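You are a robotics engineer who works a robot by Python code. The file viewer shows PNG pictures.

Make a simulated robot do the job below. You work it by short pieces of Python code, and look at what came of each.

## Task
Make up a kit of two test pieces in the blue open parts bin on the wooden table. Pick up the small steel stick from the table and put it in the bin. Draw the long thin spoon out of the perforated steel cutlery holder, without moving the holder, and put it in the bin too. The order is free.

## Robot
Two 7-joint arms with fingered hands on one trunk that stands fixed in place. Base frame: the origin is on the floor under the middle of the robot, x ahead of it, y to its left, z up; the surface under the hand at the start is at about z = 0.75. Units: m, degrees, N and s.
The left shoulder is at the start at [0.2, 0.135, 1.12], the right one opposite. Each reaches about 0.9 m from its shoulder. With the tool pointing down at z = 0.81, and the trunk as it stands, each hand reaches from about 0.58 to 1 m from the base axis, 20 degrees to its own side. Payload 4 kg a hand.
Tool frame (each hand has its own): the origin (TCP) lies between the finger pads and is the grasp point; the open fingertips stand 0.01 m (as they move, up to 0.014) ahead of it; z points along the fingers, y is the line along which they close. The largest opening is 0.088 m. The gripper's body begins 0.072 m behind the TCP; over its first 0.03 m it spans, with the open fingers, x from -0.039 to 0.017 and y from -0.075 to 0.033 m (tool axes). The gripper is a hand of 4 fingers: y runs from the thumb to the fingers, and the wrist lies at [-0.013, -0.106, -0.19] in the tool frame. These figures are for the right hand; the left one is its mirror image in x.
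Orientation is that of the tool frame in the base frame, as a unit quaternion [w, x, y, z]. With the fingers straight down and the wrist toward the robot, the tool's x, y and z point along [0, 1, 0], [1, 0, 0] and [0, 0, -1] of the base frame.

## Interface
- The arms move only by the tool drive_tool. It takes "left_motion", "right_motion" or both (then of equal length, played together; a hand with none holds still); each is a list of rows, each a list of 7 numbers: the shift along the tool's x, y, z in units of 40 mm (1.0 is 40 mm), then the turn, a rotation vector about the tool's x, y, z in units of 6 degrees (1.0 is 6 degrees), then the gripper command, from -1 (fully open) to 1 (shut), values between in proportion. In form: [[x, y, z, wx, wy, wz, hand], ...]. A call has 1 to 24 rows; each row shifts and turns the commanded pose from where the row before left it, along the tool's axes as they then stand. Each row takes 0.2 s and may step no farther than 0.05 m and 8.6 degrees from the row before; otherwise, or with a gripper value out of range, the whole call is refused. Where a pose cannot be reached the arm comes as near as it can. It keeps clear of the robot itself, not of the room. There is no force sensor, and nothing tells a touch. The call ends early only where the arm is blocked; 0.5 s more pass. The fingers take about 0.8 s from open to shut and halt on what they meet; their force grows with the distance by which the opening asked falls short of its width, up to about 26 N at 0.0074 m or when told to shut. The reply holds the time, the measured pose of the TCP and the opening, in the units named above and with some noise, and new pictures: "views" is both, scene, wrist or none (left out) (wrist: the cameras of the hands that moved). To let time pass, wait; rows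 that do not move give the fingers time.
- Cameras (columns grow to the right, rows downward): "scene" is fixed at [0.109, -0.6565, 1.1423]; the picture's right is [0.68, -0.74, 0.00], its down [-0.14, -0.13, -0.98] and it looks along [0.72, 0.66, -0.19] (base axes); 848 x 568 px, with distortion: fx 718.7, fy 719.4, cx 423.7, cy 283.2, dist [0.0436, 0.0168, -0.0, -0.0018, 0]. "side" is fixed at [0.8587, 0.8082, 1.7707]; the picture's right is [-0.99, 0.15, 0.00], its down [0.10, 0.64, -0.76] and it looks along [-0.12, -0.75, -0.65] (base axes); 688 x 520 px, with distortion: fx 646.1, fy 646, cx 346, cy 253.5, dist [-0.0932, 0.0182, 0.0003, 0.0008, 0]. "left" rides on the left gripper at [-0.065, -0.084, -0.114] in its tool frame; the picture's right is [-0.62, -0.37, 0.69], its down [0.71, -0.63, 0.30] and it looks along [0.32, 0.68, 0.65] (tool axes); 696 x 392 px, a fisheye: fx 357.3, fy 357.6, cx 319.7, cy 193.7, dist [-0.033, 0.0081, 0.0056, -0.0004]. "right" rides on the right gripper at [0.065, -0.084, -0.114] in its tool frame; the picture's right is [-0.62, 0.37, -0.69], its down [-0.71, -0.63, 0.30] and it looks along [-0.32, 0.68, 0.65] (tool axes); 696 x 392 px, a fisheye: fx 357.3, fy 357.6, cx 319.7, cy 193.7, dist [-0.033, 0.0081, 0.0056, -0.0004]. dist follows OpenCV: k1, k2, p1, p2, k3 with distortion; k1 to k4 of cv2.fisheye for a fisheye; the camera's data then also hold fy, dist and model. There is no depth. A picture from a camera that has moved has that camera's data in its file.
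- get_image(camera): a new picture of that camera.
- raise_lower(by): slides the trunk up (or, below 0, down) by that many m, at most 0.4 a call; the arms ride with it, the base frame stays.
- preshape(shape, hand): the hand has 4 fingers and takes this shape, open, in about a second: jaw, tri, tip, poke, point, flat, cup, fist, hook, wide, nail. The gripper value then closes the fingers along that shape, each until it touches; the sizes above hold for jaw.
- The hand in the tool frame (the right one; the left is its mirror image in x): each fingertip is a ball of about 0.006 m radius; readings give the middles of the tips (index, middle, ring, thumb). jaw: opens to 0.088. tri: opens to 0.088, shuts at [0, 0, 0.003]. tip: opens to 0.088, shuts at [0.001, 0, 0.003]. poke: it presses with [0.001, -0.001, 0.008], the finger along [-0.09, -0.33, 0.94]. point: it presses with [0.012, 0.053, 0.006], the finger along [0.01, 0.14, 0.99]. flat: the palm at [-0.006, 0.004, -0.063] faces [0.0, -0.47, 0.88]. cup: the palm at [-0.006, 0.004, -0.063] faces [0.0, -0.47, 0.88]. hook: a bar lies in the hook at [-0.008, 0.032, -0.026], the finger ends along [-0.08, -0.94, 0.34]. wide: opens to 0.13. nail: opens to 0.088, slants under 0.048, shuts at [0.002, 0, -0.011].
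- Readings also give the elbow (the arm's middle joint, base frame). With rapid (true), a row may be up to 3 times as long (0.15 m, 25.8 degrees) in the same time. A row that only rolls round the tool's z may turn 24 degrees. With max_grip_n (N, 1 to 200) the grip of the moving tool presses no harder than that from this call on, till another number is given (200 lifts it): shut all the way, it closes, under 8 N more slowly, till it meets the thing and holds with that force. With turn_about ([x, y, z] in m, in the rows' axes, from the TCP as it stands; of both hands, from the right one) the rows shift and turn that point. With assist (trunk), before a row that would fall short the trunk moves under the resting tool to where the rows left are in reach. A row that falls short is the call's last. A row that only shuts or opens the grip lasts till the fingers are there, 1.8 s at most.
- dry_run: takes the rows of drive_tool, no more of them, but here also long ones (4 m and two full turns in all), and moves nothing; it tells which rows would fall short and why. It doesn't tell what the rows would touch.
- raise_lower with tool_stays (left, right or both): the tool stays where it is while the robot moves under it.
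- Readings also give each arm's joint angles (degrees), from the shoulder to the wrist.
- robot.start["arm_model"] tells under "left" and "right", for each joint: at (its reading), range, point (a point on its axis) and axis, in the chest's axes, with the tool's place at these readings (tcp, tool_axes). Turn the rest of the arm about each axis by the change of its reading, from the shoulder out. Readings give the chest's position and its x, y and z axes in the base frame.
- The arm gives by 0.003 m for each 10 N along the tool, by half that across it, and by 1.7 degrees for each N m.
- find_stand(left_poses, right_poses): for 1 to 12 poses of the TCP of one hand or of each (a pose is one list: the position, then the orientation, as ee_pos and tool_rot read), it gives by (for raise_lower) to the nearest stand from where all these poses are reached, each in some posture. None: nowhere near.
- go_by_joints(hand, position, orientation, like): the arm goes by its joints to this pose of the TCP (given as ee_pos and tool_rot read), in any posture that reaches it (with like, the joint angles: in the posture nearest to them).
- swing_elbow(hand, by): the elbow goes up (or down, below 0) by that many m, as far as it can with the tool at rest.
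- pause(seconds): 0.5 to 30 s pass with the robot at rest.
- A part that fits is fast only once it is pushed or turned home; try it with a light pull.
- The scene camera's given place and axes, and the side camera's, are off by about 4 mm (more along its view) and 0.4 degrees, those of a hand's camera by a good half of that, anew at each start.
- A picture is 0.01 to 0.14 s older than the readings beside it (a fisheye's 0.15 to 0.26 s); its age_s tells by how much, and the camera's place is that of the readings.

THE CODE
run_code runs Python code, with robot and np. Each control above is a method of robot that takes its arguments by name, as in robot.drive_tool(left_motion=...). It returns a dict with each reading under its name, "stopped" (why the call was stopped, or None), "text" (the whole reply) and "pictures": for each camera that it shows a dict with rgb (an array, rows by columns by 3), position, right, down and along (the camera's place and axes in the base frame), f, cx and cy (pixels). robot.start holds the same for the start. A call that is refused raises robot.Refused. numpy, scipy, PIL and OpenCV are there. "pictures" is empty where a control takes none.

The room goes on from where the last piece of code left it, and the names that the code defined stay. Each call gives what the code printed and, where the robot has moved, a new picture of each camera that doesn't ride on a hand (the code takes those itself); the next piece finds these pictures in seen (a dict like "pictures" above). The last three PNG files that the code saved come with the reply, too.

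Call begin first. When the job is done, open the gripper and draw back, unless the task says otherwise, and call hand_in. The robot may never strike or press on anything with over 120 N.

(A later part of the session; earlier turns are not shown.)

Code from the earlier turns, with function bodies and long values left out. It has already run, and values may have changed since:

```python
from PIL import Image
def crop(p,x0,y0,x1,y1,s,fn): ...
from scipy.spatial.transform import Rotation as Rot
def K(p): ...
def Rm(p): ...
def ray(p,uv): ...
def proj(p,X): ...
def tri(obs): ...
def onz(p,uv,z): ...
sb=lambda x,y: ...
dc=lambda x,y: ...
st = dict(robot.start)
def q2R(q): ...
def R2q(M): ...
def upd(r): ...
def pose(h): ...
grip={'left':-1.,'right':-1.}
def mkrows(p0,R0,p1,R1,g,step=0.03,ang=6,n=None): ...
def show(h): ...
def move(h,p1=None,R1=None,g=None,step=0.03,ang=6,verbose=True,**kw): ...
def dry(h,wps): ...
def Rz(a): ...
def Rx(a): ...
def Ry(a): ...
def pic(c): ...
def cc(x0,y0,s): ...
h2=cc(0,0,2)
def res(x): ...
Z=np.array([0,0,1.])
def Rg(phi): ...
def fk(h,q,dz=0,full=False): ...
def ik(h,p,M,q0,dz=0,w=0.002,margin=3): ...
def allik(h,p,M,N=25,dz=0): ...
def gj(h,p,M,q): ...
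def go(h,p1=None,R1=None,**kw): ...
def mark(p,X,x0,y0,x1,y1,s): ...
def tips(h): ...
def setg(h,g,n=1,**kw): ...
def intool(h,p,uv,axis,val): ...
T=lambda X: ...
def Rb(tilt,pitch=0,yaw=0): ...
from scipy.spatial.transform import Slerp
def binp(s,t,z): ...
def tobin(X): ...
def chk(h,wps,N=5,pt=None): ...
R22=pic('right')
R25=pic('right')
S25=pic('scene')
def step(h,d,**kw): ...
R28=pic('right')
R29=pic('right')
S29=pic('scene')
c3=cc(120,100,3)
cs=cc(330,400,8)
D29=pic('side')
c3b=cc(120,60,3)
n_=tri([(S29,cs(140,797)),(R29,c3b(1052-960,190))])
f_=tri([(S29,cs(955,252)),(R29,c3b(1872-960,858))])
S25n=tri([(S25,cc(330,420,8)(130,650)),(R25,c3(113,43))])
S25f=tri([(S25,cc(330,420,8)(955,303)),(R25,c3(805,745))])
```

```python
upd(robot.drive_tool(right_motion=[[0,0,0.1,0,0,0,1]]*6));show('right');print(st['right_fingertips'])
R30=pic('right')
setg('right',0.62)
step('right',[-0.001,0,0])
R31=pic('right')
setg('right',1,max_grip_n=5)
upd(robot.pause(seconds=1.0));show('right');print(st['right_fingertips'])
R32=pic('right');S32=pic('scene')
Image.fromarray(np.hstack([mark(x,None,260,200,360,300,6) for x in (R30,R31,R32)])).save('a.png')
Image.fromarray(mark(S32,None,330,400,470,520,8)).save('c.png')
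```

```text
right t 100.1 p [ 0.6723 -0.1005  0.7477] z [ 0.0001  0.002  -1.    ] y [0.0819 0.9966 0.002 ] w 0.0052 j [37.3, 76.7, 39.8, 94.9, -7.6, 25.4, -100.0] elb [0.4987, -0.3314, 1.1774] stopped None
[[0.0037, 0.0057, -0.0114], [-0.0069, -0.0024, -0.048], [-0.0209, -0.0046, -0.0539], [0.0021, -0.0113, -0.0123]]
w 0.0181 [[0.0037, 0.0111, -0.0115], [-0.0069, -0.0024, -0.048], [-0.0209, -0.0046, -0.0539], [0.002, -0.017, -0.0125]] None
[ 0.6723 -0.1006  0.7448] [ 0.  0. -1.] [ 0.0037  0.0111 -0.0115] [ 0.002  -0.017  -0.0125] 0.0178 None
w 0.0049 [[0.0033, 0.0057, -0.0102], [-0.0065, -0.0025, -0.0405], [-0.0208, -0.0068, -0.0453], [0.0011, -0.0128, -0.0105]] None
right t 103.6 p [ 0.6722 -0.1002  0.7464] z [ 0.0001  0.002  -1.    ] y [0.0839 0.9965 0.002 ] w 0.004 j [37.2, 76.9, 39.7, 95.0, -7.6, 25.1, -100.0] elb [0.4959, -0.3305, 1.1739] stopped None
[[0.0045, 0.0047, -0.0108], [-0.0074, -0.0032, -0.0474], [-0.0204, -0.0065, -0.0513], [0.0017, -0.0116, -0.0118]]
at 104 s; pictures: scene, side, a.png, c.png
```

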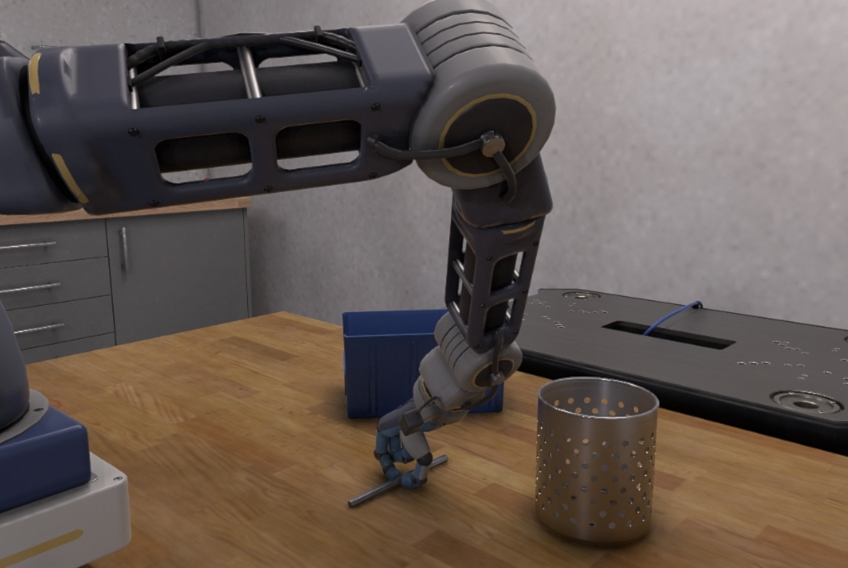

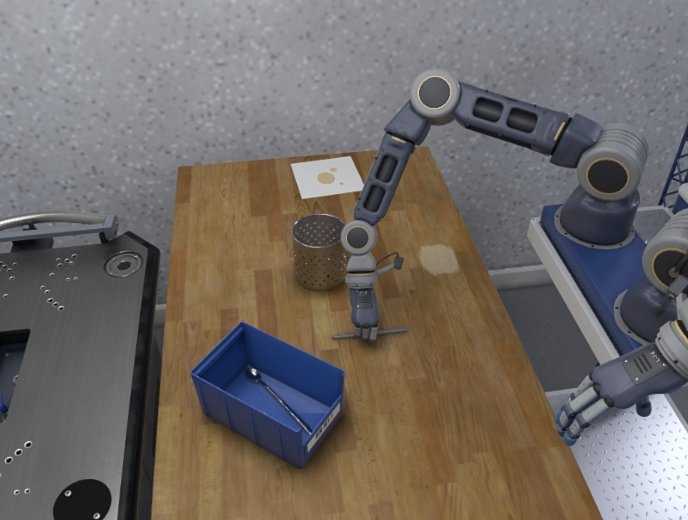

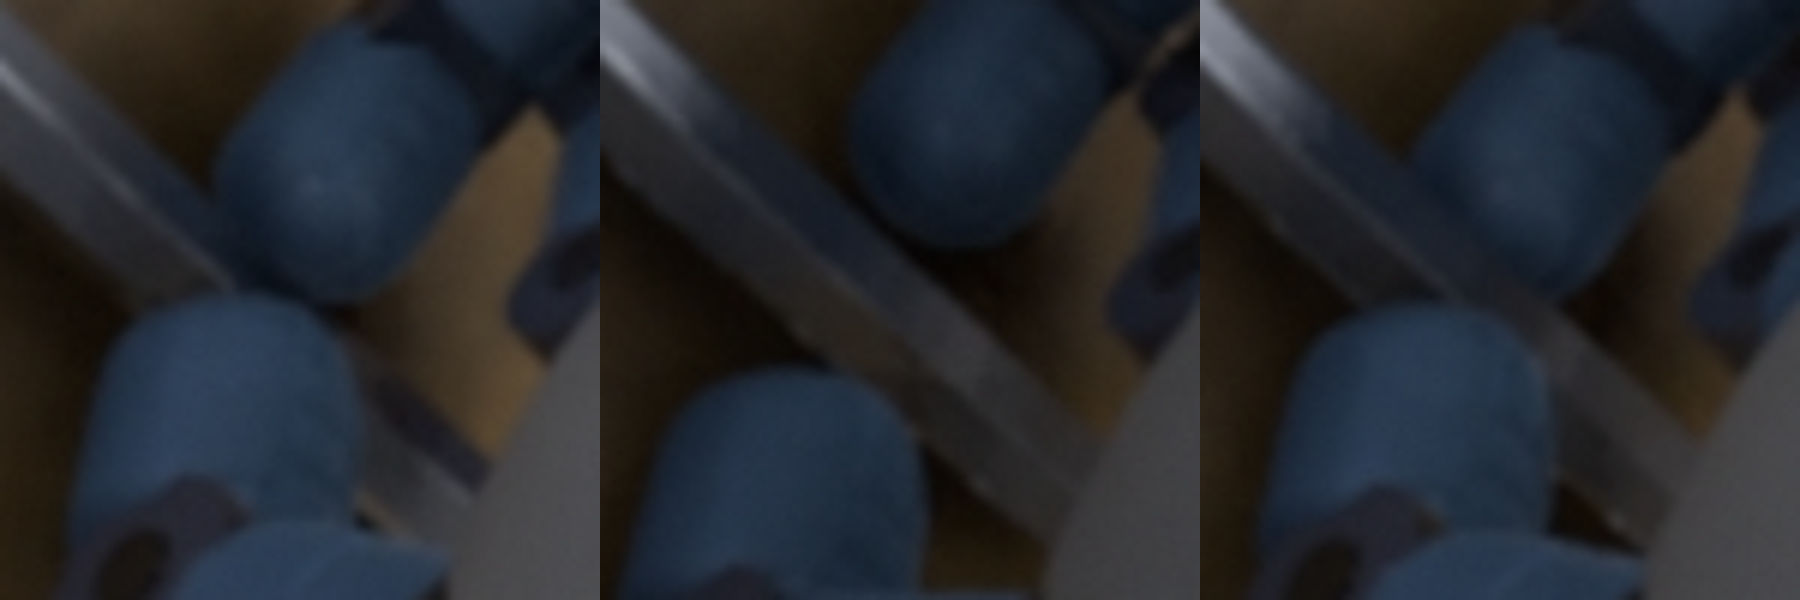

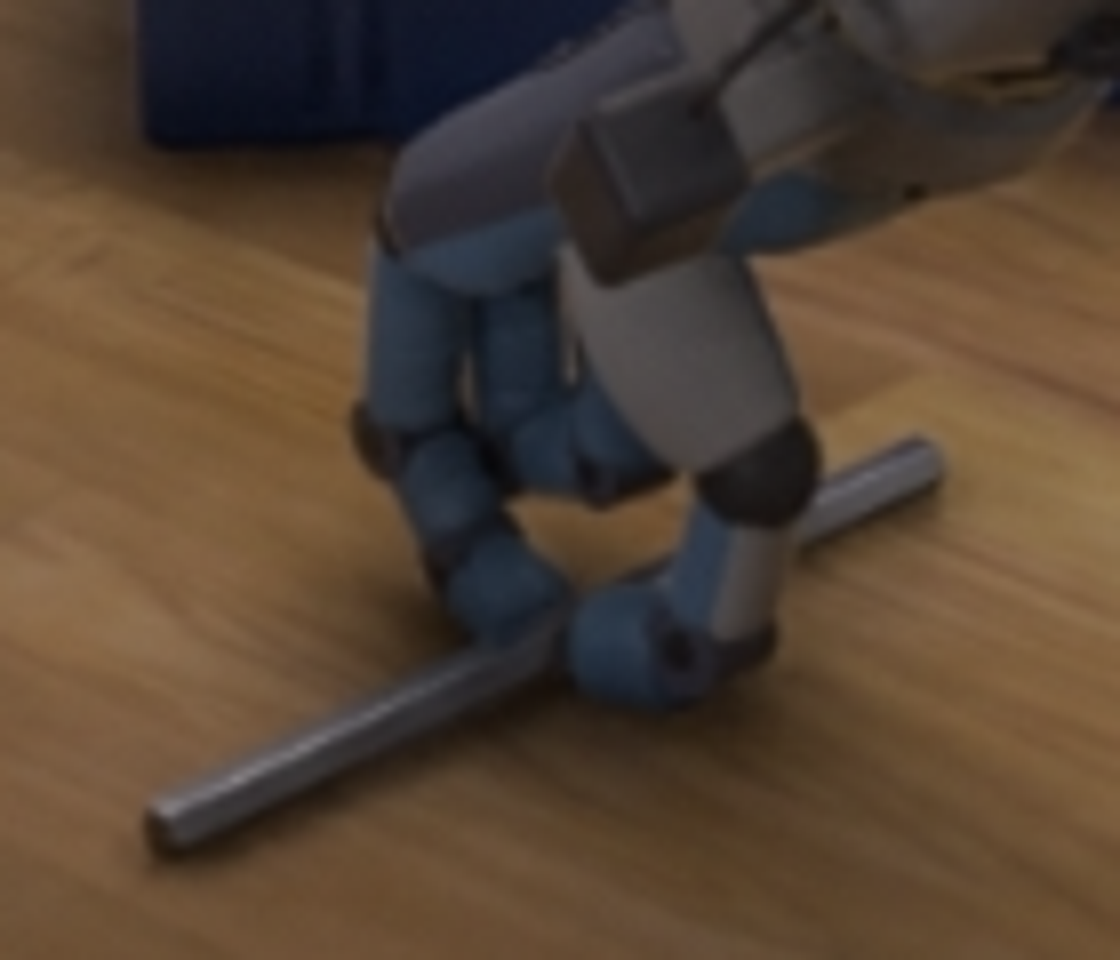

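```python
r=upd(robot.drive_tool(right_motion=[[0,0,-0.1,0,0,0,1]]*2+[[0,0,-0.2,0,0,0,1]]*3));show('right');print(st['right_fingertips'])
R33=pic('right');S33=pic('scene')
upd(robot.pause(seconds=1.5));print(st['right_fingertips'],st['right_grip_width'])
R34=pic('right');S34=pic('scene')
Image.fromarray(np.hstack([mark(x,None,260,200,360,300,6) for x in (R32,R33,R34)])).save('a.png')
Image.fromarray(np.hstack([mark(x,None,330,390,470,520,6) for x in (S33,S34)])).save('c.png')
```

```text
right t 105.1 p [ 0.6729 -0.1008  0.7757] z [ 0.  0. -1.] y [0.0839 0.9965 0.    ] w 0.0027 j [37.4, 72.0, 40.0, 97.7, -4.3, 26.2, -100.4] elb [0.4932, -0.3273, 1.2041] stopped None
[[0.0037, 0.0046, -0.0104], [-0.0069, -0.0026, -0.0481], [-0.0207, -0.0034, -0.0539], [0.0016, -0.0115, -0.0122]]
[[0.0037, 0.0046, -0.0104], [-0.0069, -0.0026, -0.0481], [-0.0207, -0.0034, -0.0539], [0.0016, -0.0115, -0.0122]] 0.0027
at 107 s; pictures: scene, side, a.png, c.png
```

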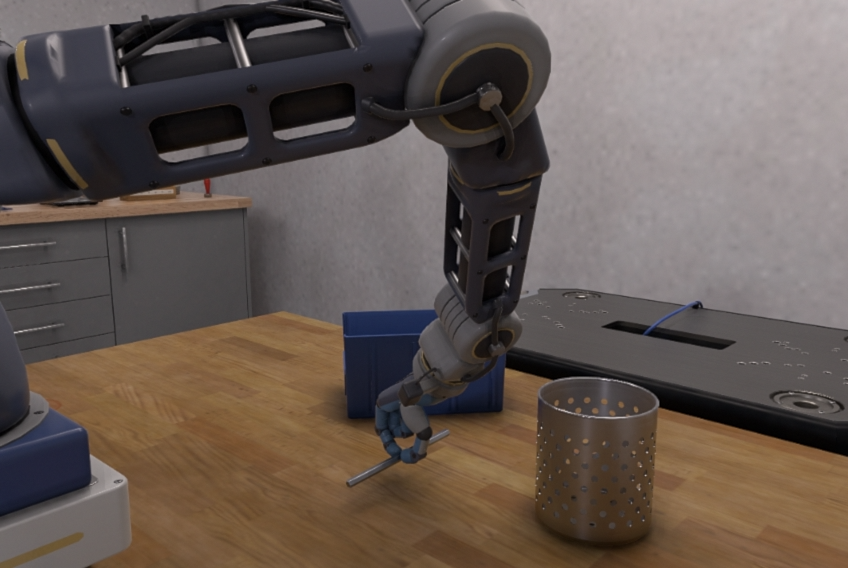

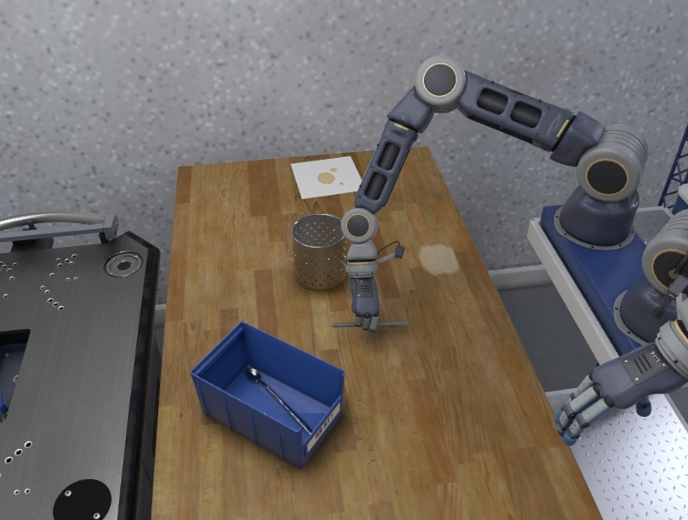

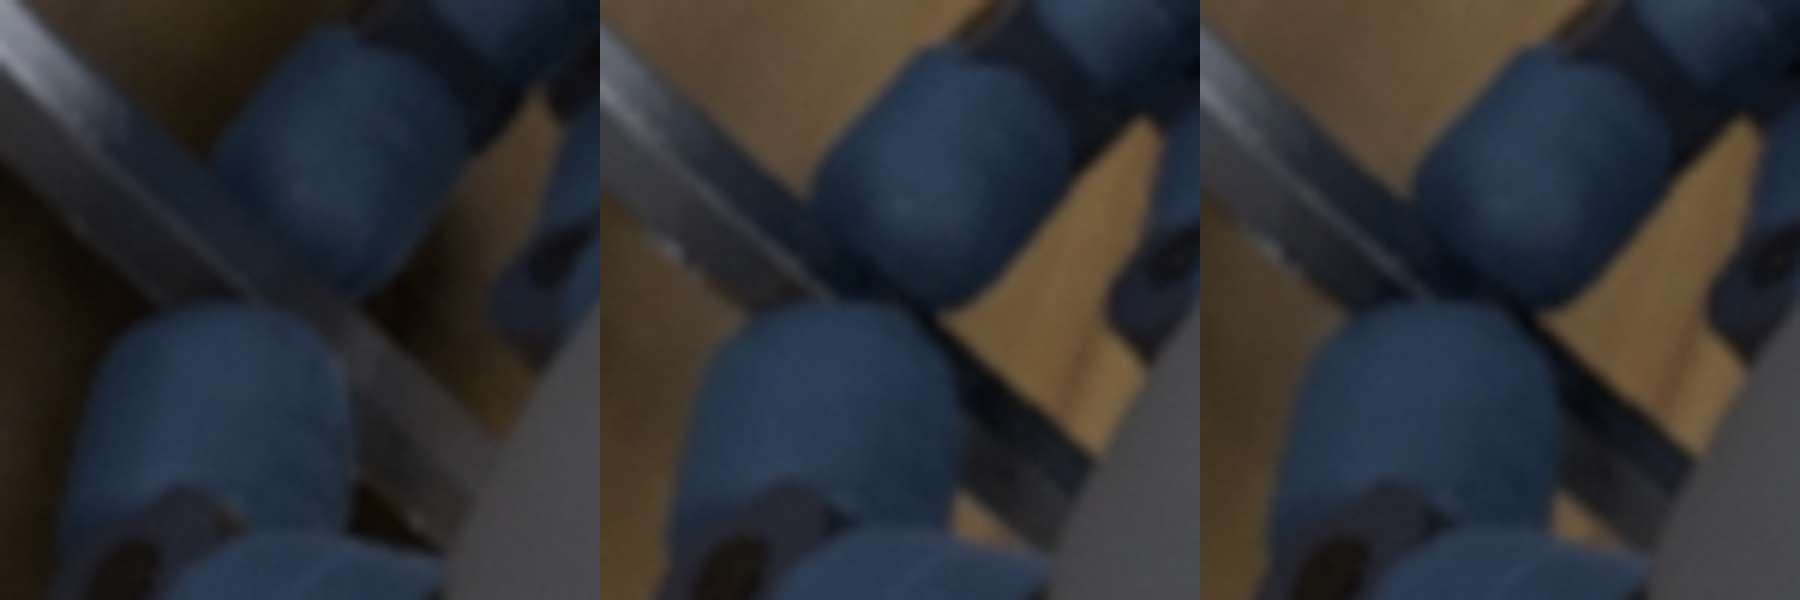

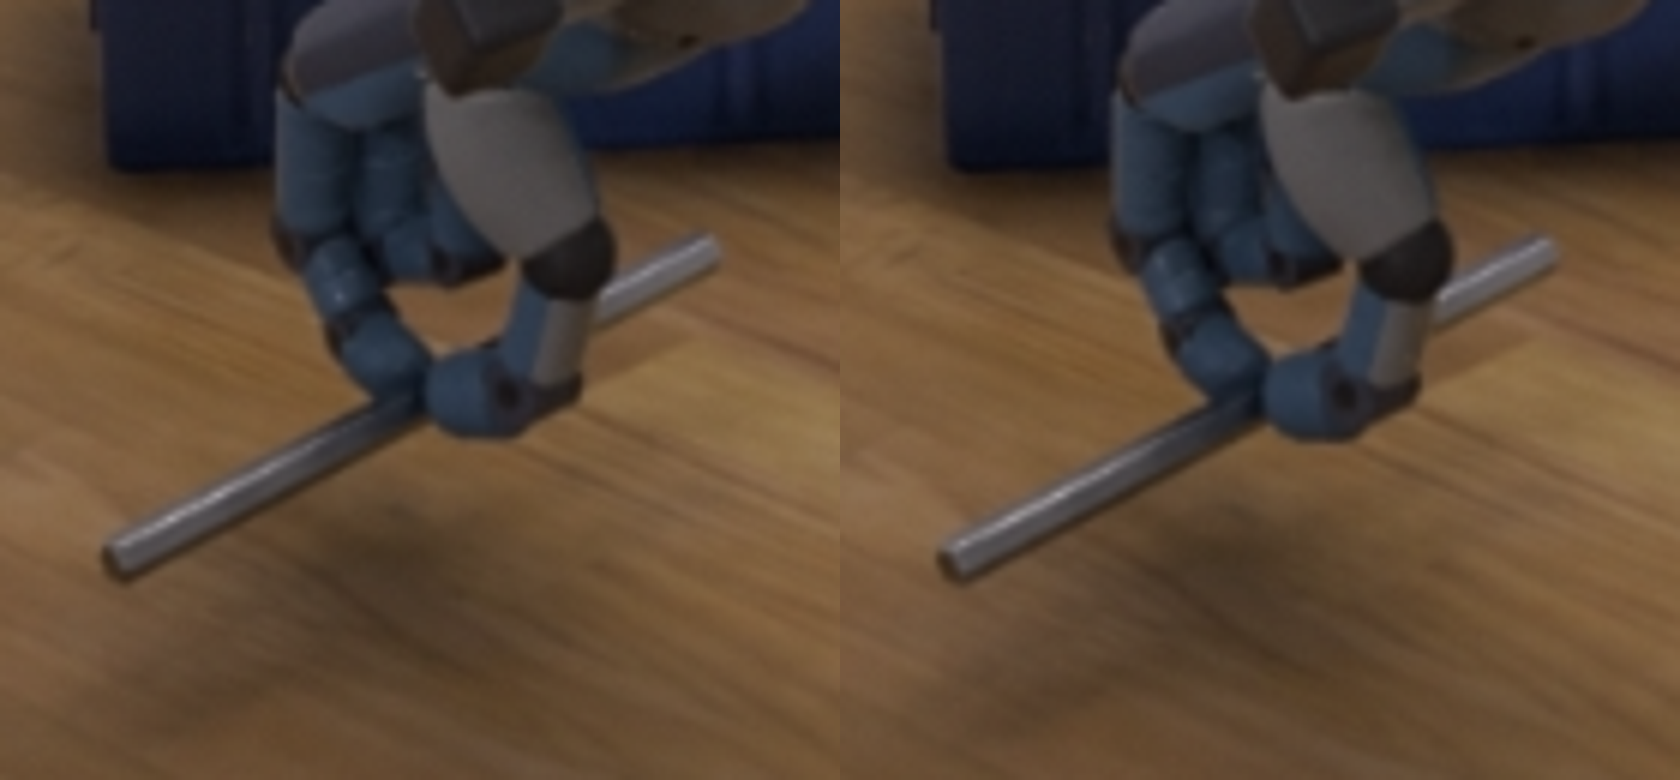

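```python
print('spoon',tobin(onz(R22,h2(335,505),0.757)),tobin(onz(R22,h2(612,772),0.762)))
for yaw in (-12,-18,-25):
  for tilt,pit in ((10,0),(15,0),(15,-6),(20,-8)):
    for dz in (0,-0.1):
        Mb=Rb(tilt,pit,yaw);Pb=binp(-0.026,0.016,0.758)
        q,e=ik('right',Pb,Mb,np.array([-12,80,9,40,5,30,-28.]),dz)
        q2,e2_=ik('right',Pb+0.17*Z,Mb,np.array([-12,70,9,40,5,40,-28.]),dz)
        print(yaw,tilt,pit,dz,q.round(0),round(e,2),q2[3].round(0),round(e2_,2),'cam',tobin(Pb+Mb@[.065,-.084,-.114]).round(3),'knuckle',tobin(Pb+Mb@[-.03,.035,-.065]).round(3))
```

```text
spoon [-0.1004  0.0081  0.757 ] [ 0.1011 -0.0539  0.762 ]
-12 10 0 0 [-13.  86.   9.  38.   4.  32. -30.] 0.0 50.0 0.0 cam [-0.103 -0.032  0.885] knuckle [0.013 0.055 0.816]
-12 10 0 -0.1 [-12.  72.   9.  48.   5.  35. -28.] 0.0 44.0 0.0 cam [-0.103 -0.032  0.885] knuckle [0.013 0.055 0.816]
-12 15 0 0 [-15.  93.   7.  22.   3.  46. -26.] 0.0 39.0 0.0 cam [-0.1   -0.021  0.89 ] knuckle [0.014 0.059 0.812]
-12 15 0 -0.1 [-14.  77.   6.  38.   3.  45. -25.] 0.0 30.0 0.0 cam [-0.1   -0.021  0.89 ] knuckle [0.014 0.059 0.812]
-12 15 -6 0 [-18.  88.   2.  32.   1.  38. -22.] 0.0 44.0 0.0 cam [-0.113 -0.018  0.882] knuckle [0.008 0.06  0.815]
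-12 15 -6 -0.1 [-17.  74.   2.  43.   1.  40. -22.] 0.0 37.0 0.0 cam [-0.113 -0.018  0.882] knuckle [0.008 0.06  0.815]
-12 20 -8 0 [-19.  96.  -0.  13.  -2.  52. -19.] 0.29 33.0 0.0 cam [-0.116 -0.006  0.883] knuckle [0.008 0.065 0.811]
-12 20 -8 -0.1 [-19.  79.  -1.  32.  -2.  50. -19.] 0.0 18.0 0.01 cam [-0.116 -0.006  0.883] knuckle [0.008 0.065 0.811]
-18 10 0 0 [-14.  84.   6.  41.   5.  29. -22.] 0.0 52.0 0.0 cam [-0.107 -0.024  0.885] knuckle [0.017 0.05  0.816]
-18 10 0 -0.1 [-14.  71.   5.  50.   5.  32. -21.] 0.0 46.0 0.0 cam [-0.107 -0.024  0.885] knuckle [0.017 0.05  0.816]
-18 15 0 0 [-16.  90.   4.  26.   3.  42. -19.] 0.0 41.0 0.0 cam [-0.104 -0.013  0.89 ] knuckle [0.018 0.055 0.812]
-18 15 0 -0.1 [-16.  75.   4.  40.   4.  43. -18.] 0.0 33.0 0.0 cam [-0.104 -0.013  0.89 ] knuckle [0.018 0.055 0.812]
-18 15 -6 0 [-19.  88.  -1.  32.   1.  37. -14.] 0.0 45.0 0.0 cam [-0.117 -0.009  0.882] knuckle [0.013 0.057 0.815]
-18 15 -6 -0.1 [-19.  74.  -1.  44.   1.  40. -15.] 0.0 38.0 0.0 cam [-0.117 -0.009  0.882] knuckle [0.013 0.057 0.815]
-18 20 -8 0 [-20.  96.  -2.  13.  -3.  52. -11.] 0.35 33.0 0.0 cam [-0.118  0.004  0.883] knuckle [0.013 0.061 0.811]
-18 20 -8 -0.1 [-20.  79.  -3.  31.  -2.  51. -12.] 0.0 15.0 0.02 cam [-0.118  0.004  0.883] knuckle [0.013 0.061 0.811]
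-25 10 0 0 [-17.  83.   1.  43.   7.  27. -13.] 0.0 53.0 0.0 cam [-0.112 -0.014  0.885] knuckle [0.021 0.045 0.816]
-25 10 0 -0.1 [-17.  71.   0.  52.   6.  31. -13.] 0.0 48.0 0.0 cam [-0.112 -0.014  0.885] knuckle [0.021 0.045 0.816]
-25 15 0 0 [-17.  89.   1.  30.   4.  40. -10.] 0.0 43.0 0.0 cam [-0.107 -0.003  0.89 ] knuckle [0.023 0.049 0.812]
-25 15 0 -0.1 [-17.  75.   0.  42.   4.  42. -10.] 0.0 36.0 0.0 cam [-0.107 -0.003  0.89 ] knuckle [0.023 0.049 0.812]
-25 15 -6 0 [-20.  88.  -5.  32.   1.  38.  -5.] 0.0 45.0 0.0 cam [-0.119  0.002  0.882] knuckle [0.017 0.052 0.815]
-25 15 -6 -0.1 [-21.  74.  -5.  44.   2.  40.  -6.] 0.0 38.0 0.0 cam [-0.119  0.002  0.882] knuckle [0.017 0.052 0.815]
-25 20 -8 0 [-20.  96.  -4.  13.  -4.  53.  -3.] 0.45 31.0 0.0 cam [-0.118  0.015  0.883] knuckle [0.018 0.056 0.811]
-25 20 -8 -0.1 [-21.  80.  -5.  30.  -2.  53.  -4.] 0.0 13.0 0.11 cam [-0.118  0.015  0.883] knuckle [0.018 0.056 0.811]
at 107 s; pictures: none, as the robot has not moved
```

```python
Mb=Rb(12,0,-18)
go('right',[0.68,-0.03,0.785],Mb,step=0.01,ang=3)
print(st['right_fingertips'])
R35=pic('right');S35=pic('scene')
Image.fromarray(np.hstack([mark(x,None,260,200,360,300,6) for x in (R34,R35)])).save('a.png')
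Image.fromarray(mark(S35,None,260,340,470,500,5)).save('c.png')
```

```text
right t 110.8 p [ 0.6793 -0.0317  0.7843] z [-0.1774 -0.1063 -0.9784] y [ 0.8307  0.5169 -0.2068] w 0.0022 j [8.9, 58.0, 20.8, 109.9, 28.1, -9.0, -61.3] elb [0.5216, -0.1741, 1.281] stopped None
  err [-0.0007 -0.0017 -0.0007] [0.2015 0.0488 0.129 ]
[[0.0037, 0.0046, -0.0104], [-0.0069, -0.0026, -0.0481], [-0.0207, -0.0034, -0.0539], [0.0023, -0.0111, -0.0109]]
at 111 s; pictures: scene, side, a.png, c.png
```

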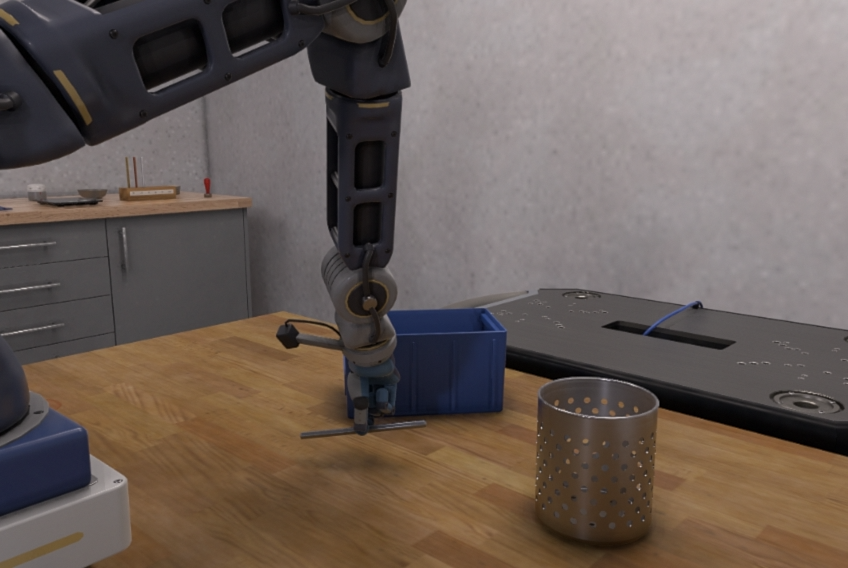

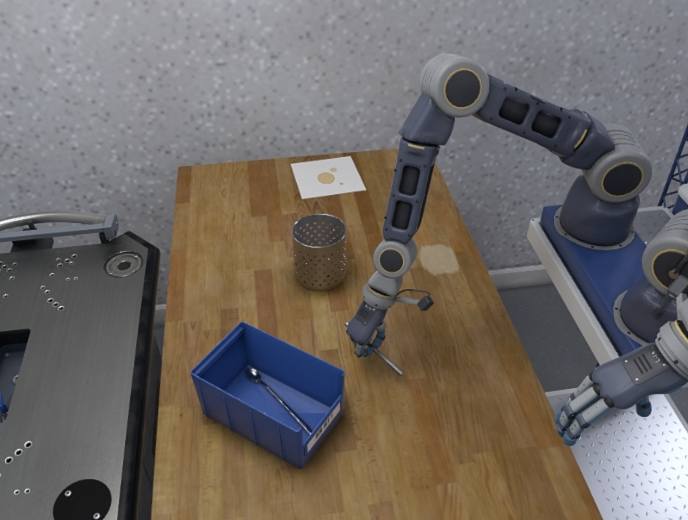

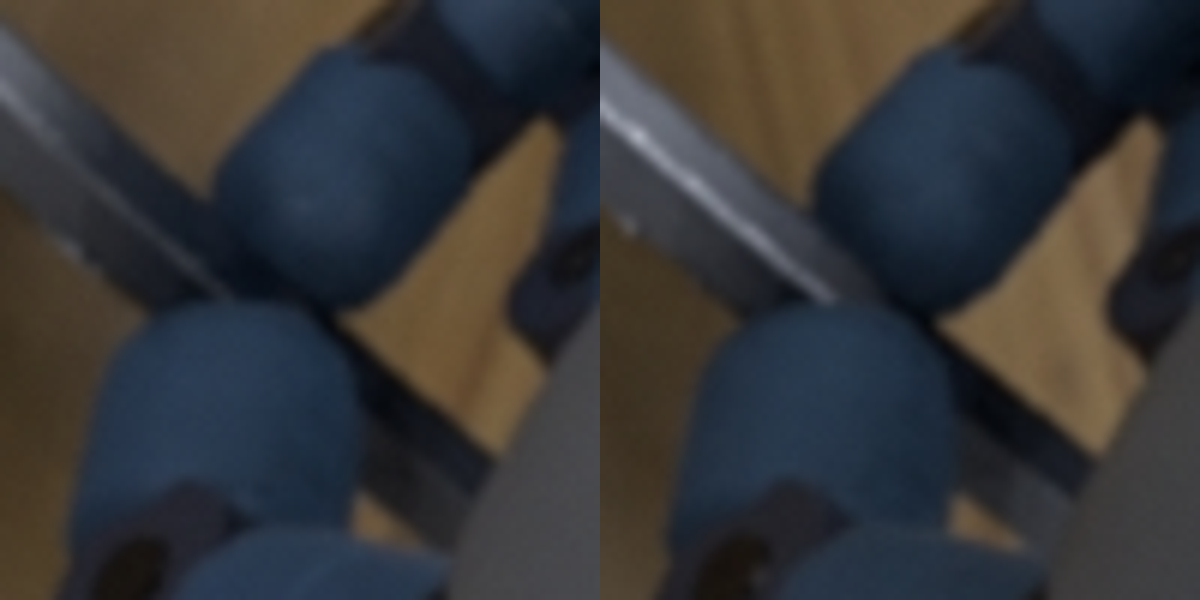

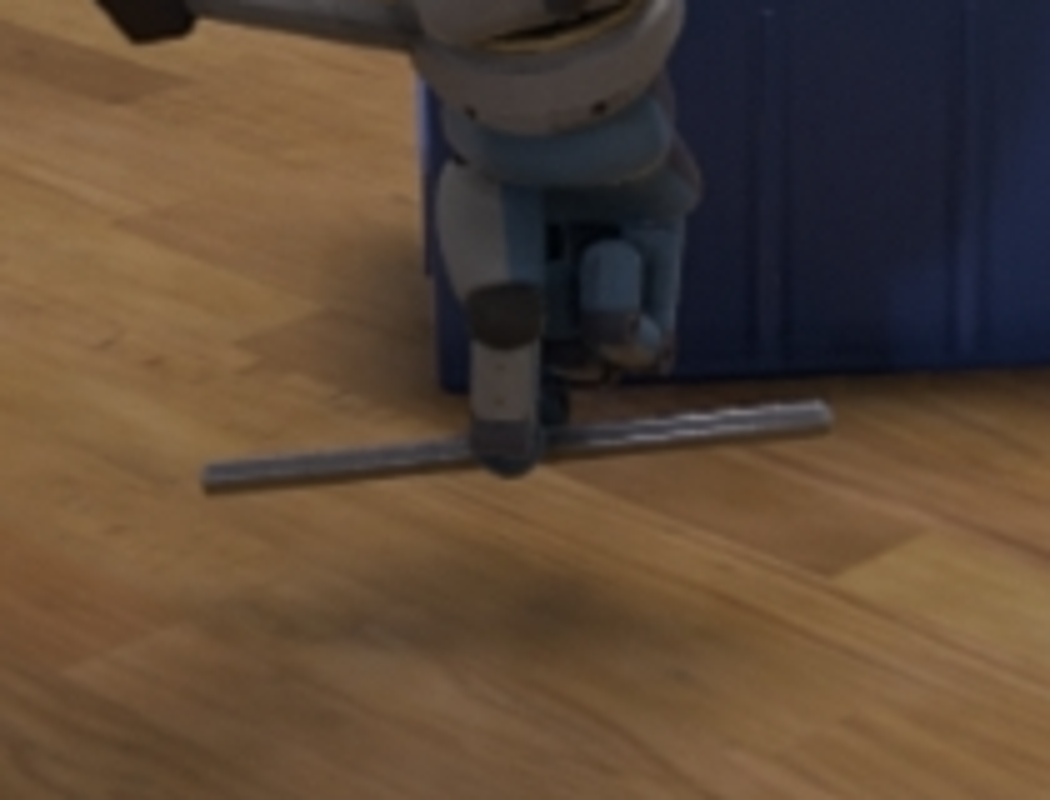

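```python
def smooth(h,p1,R1,n):
    p0,R0=pose(h);p1=np.array(p1,float)
    d=dry(h,[(p1,R1)])
    if not d['text'].startswith('every row'): raise RuntimeError(d['text'])
    sl=Slerp([0,1],Rot.from_matrix([R0,R1]));ts=(1-np.cos(np.linspace(0,np.pi,n+1)))/2;rows=[]
    for t0,t1 in zip(ts[:-1],ts[1:]):
        rows+=mkrows(p0+(p1-p0)*t0,sl(t0).as_matrix(),p0+(p1-p0)*t1,sl(min(t1,1)).as_matrix(),grip[h],n=1)
    r=upd(robot.drive_tool(**{h+'_motion':rows}));show(h)
    if r['stopped']: raise RuntimeError(r['text'])
smooth('right',[0.70,-0.01,0.925],Mb,12)
print(st['right_fingertips'])
smooth('right',binp(-0.018,0.018,0.925),Mb,16)
print(st['right_fingertips'],tobin(pose('right')[0]))
R36=pic('right');S36=pic('scene');D36=pic('side')
Image.fromarray(R36['rgb']).resize((1392,784),Image.BICUBIC).save('a.png')
Image.fromarray(mark(S36,None,320,180,540,350,5)).save('b.png')
Image.fromarray(mark(D36,None,180,280,380,480,5)).save('c.png')
```

```text
right t 113.5 p [ 0.7011 -0.0079  0.9254] z [-0.1747 -0.1101 -0.9784] y [ 0.8296  0.5188 -0.2065] w 0.0022 j [-6.3, 38.1, 5.1, 108.4, 31.7, 11.9, -52.2] elb [0.4463, -0.1002, 1.3793] stopped None
[[0.0037, 0.0046, -0.0104], [-0.0069, -0.0026, -0.0481], [-0.0207, -0.0034, -0.0539], [0.0023, -0.0111, -0.0109]]
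right t 117.0 p [0.8828 0.0887 0.9226] z [-0.1719 -0.1157 -0.9783] y [ 0.8346  0.5105 -0.207 ] w 0.0022 j [-21.6, 68.4, -15.7, 45.0, 28.1, 45.2, -28.9] elb [0.5285, -0.0133, 1.2173] stopped None
[[0.0037, 0.0046, -0.0104], [-0.0069, -0.0026, -0.0481], [-0.0207, -0.0034, -0.0539], [0.0023, -0.0111, -0.0109]] [-0.0157  0.0178  0.9226]
at 117 s; pictures: scene, side, a.png, b.png, c.png
```

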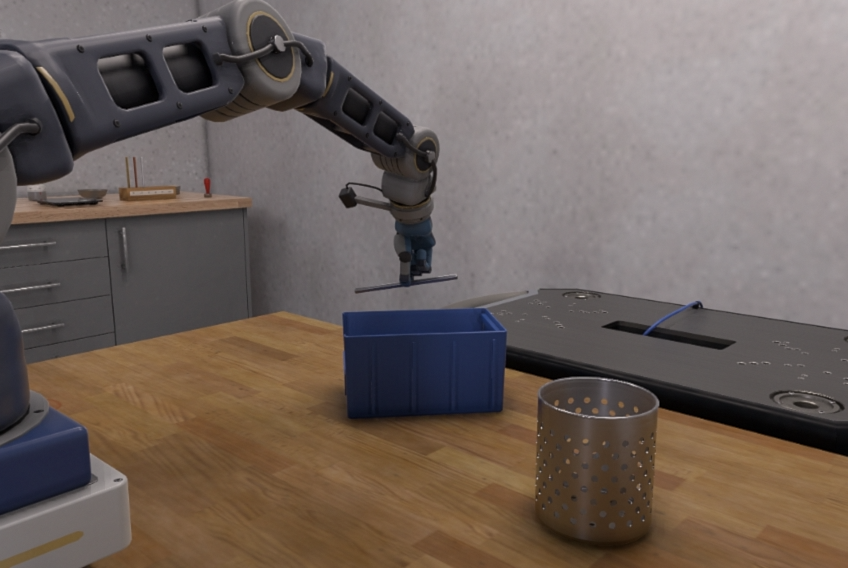

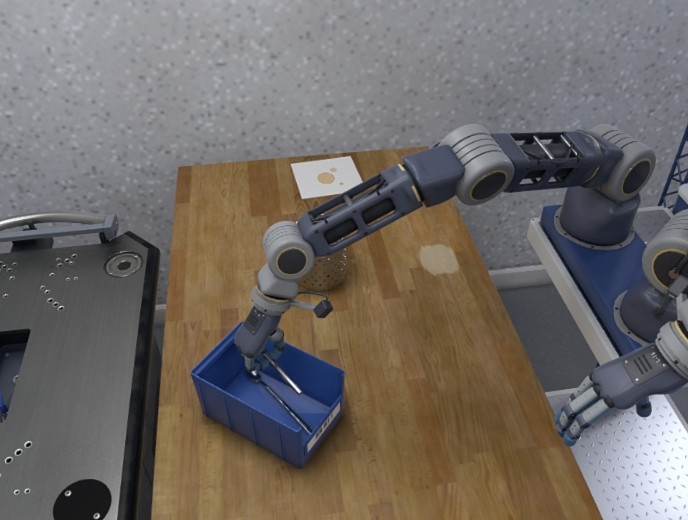

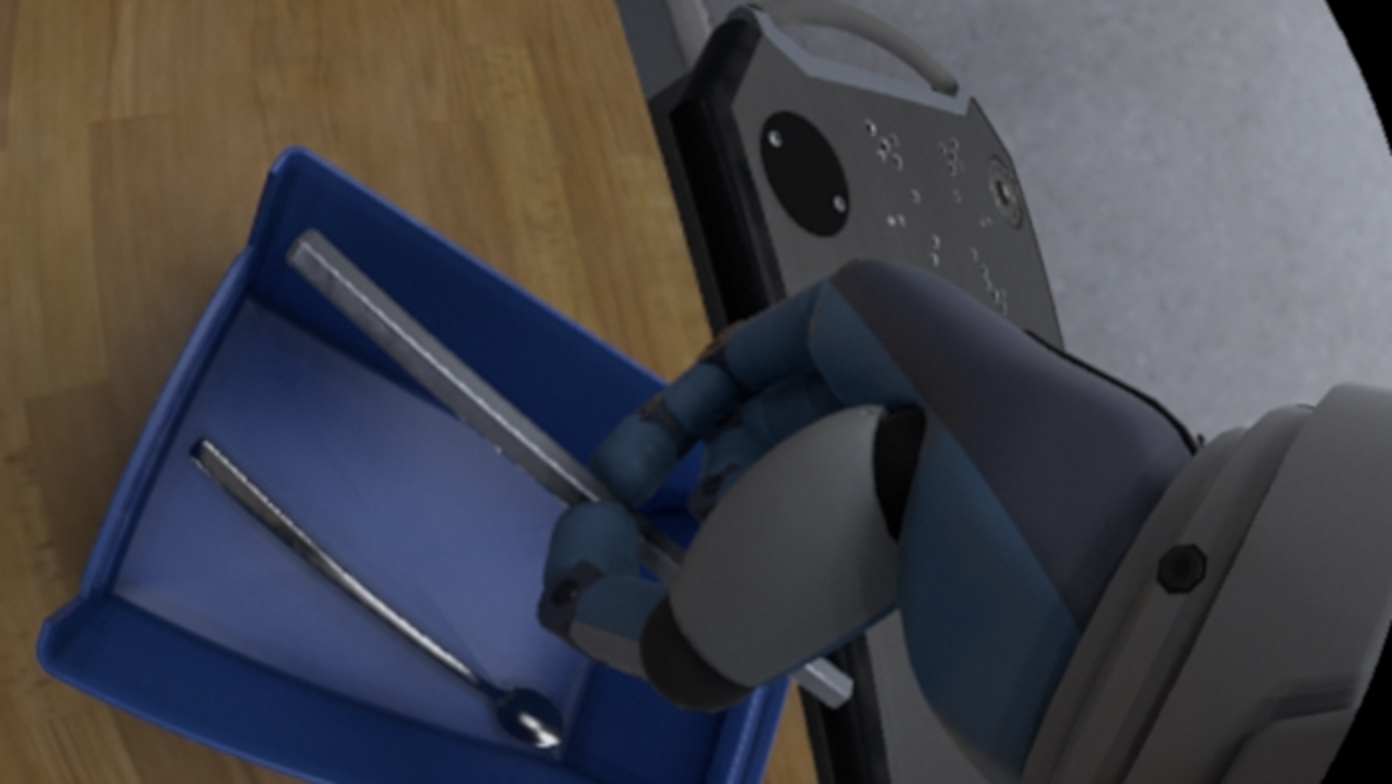

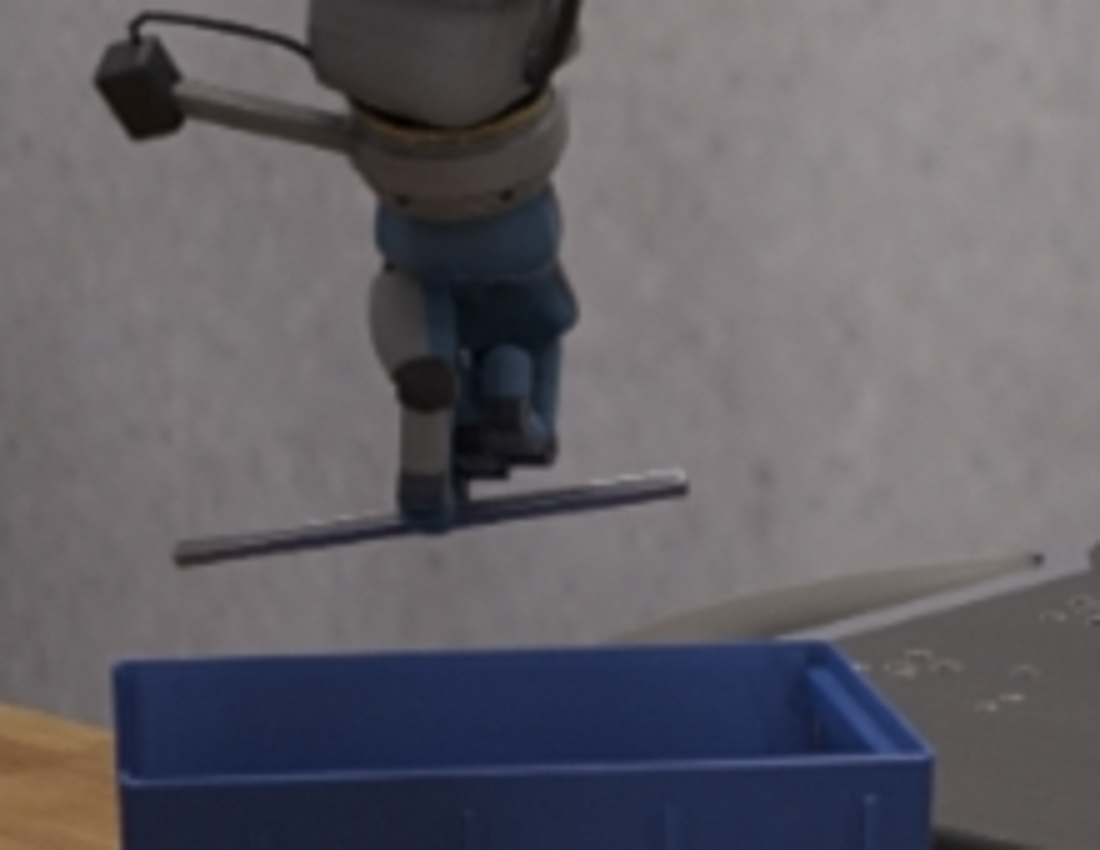

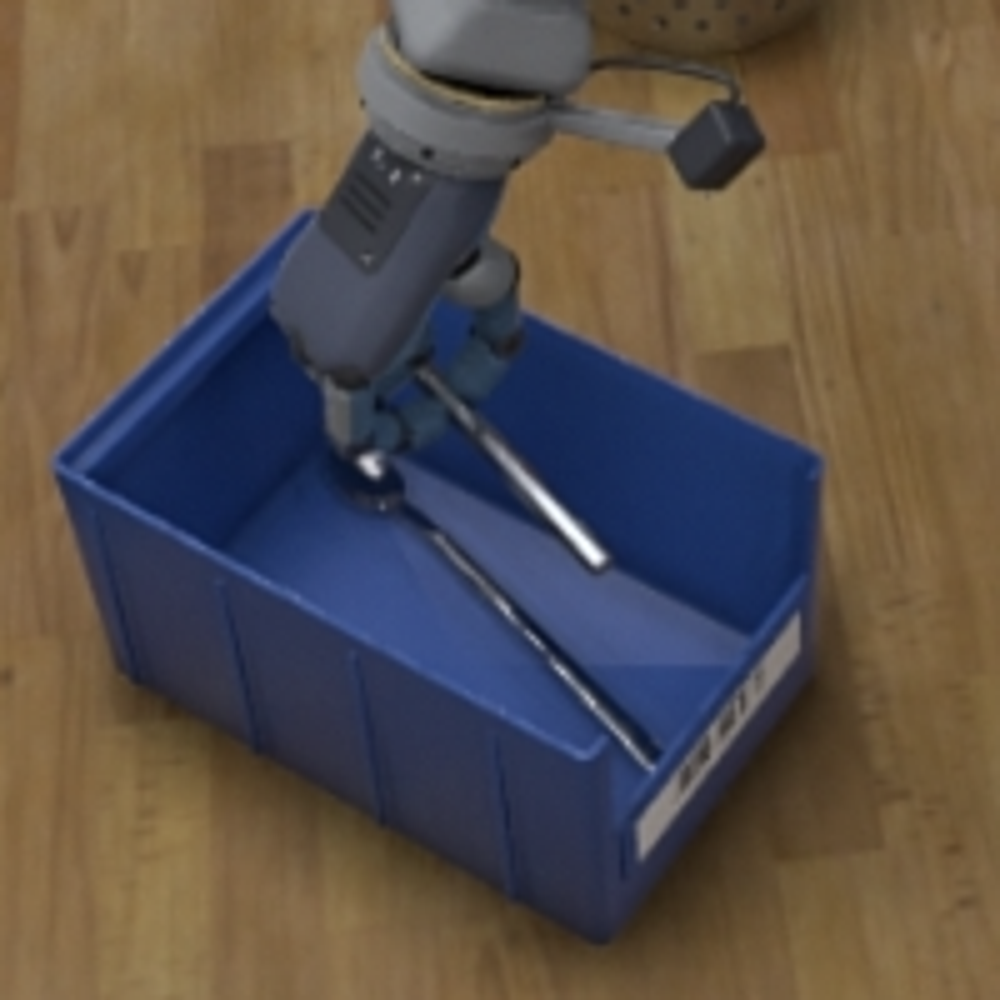

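```python
print(dry('right',[(binp(-0.021,0.019,0.755),Mb)])['text'])
smooth('right',binp(-0.021,0.019,0.785),Mb,16)
print(st['right_fingertips'],tobin(pose('right')[0]))
R37=pic('right');S37=pic('scene');D37=pic('side')
Image.fromarray(R37['rgb']).resize((1392,784),Image.BICUBIC).save('a.png')
Image.fromarray(mark(S37,None,320,220,540,420,5)).save('b.png')
Image.fromarray(mark(D37,None,180,280,380,480,5)).save('c.png')
```

```text
every row is in reach
right fingertips at the last pose, as now bent (base frame): [[0.881, 0.1, 0.765], [0.887, 0.092, 0.804], [0.894, 0.08, 0.81], [0.868, 0.091, 0.77]]
right t 120.8 p [0.8778 0.0927 0.7874] z [-0.1813 -0.1083 -0.9775] y [ 0.8323  0.5126 -0.2111] w 0.0022 j [-20.1, 83.1, -12.4, 38.3, 28.5, 36.9, -30.0] elb [0.5414, -0.0171, 1.1264] stopped None
[[0.0037, 0.0046, -0.0104], [-0.0069, -0.0026, -0.0481], [-0.0207, -0.0034, -0.0539], [0.0023, -0.0111, -0.0109]] [-0.0221  0.0177  0.7874]
at 121 s; pictures: scene, side, a.png, b.png, c.png
```

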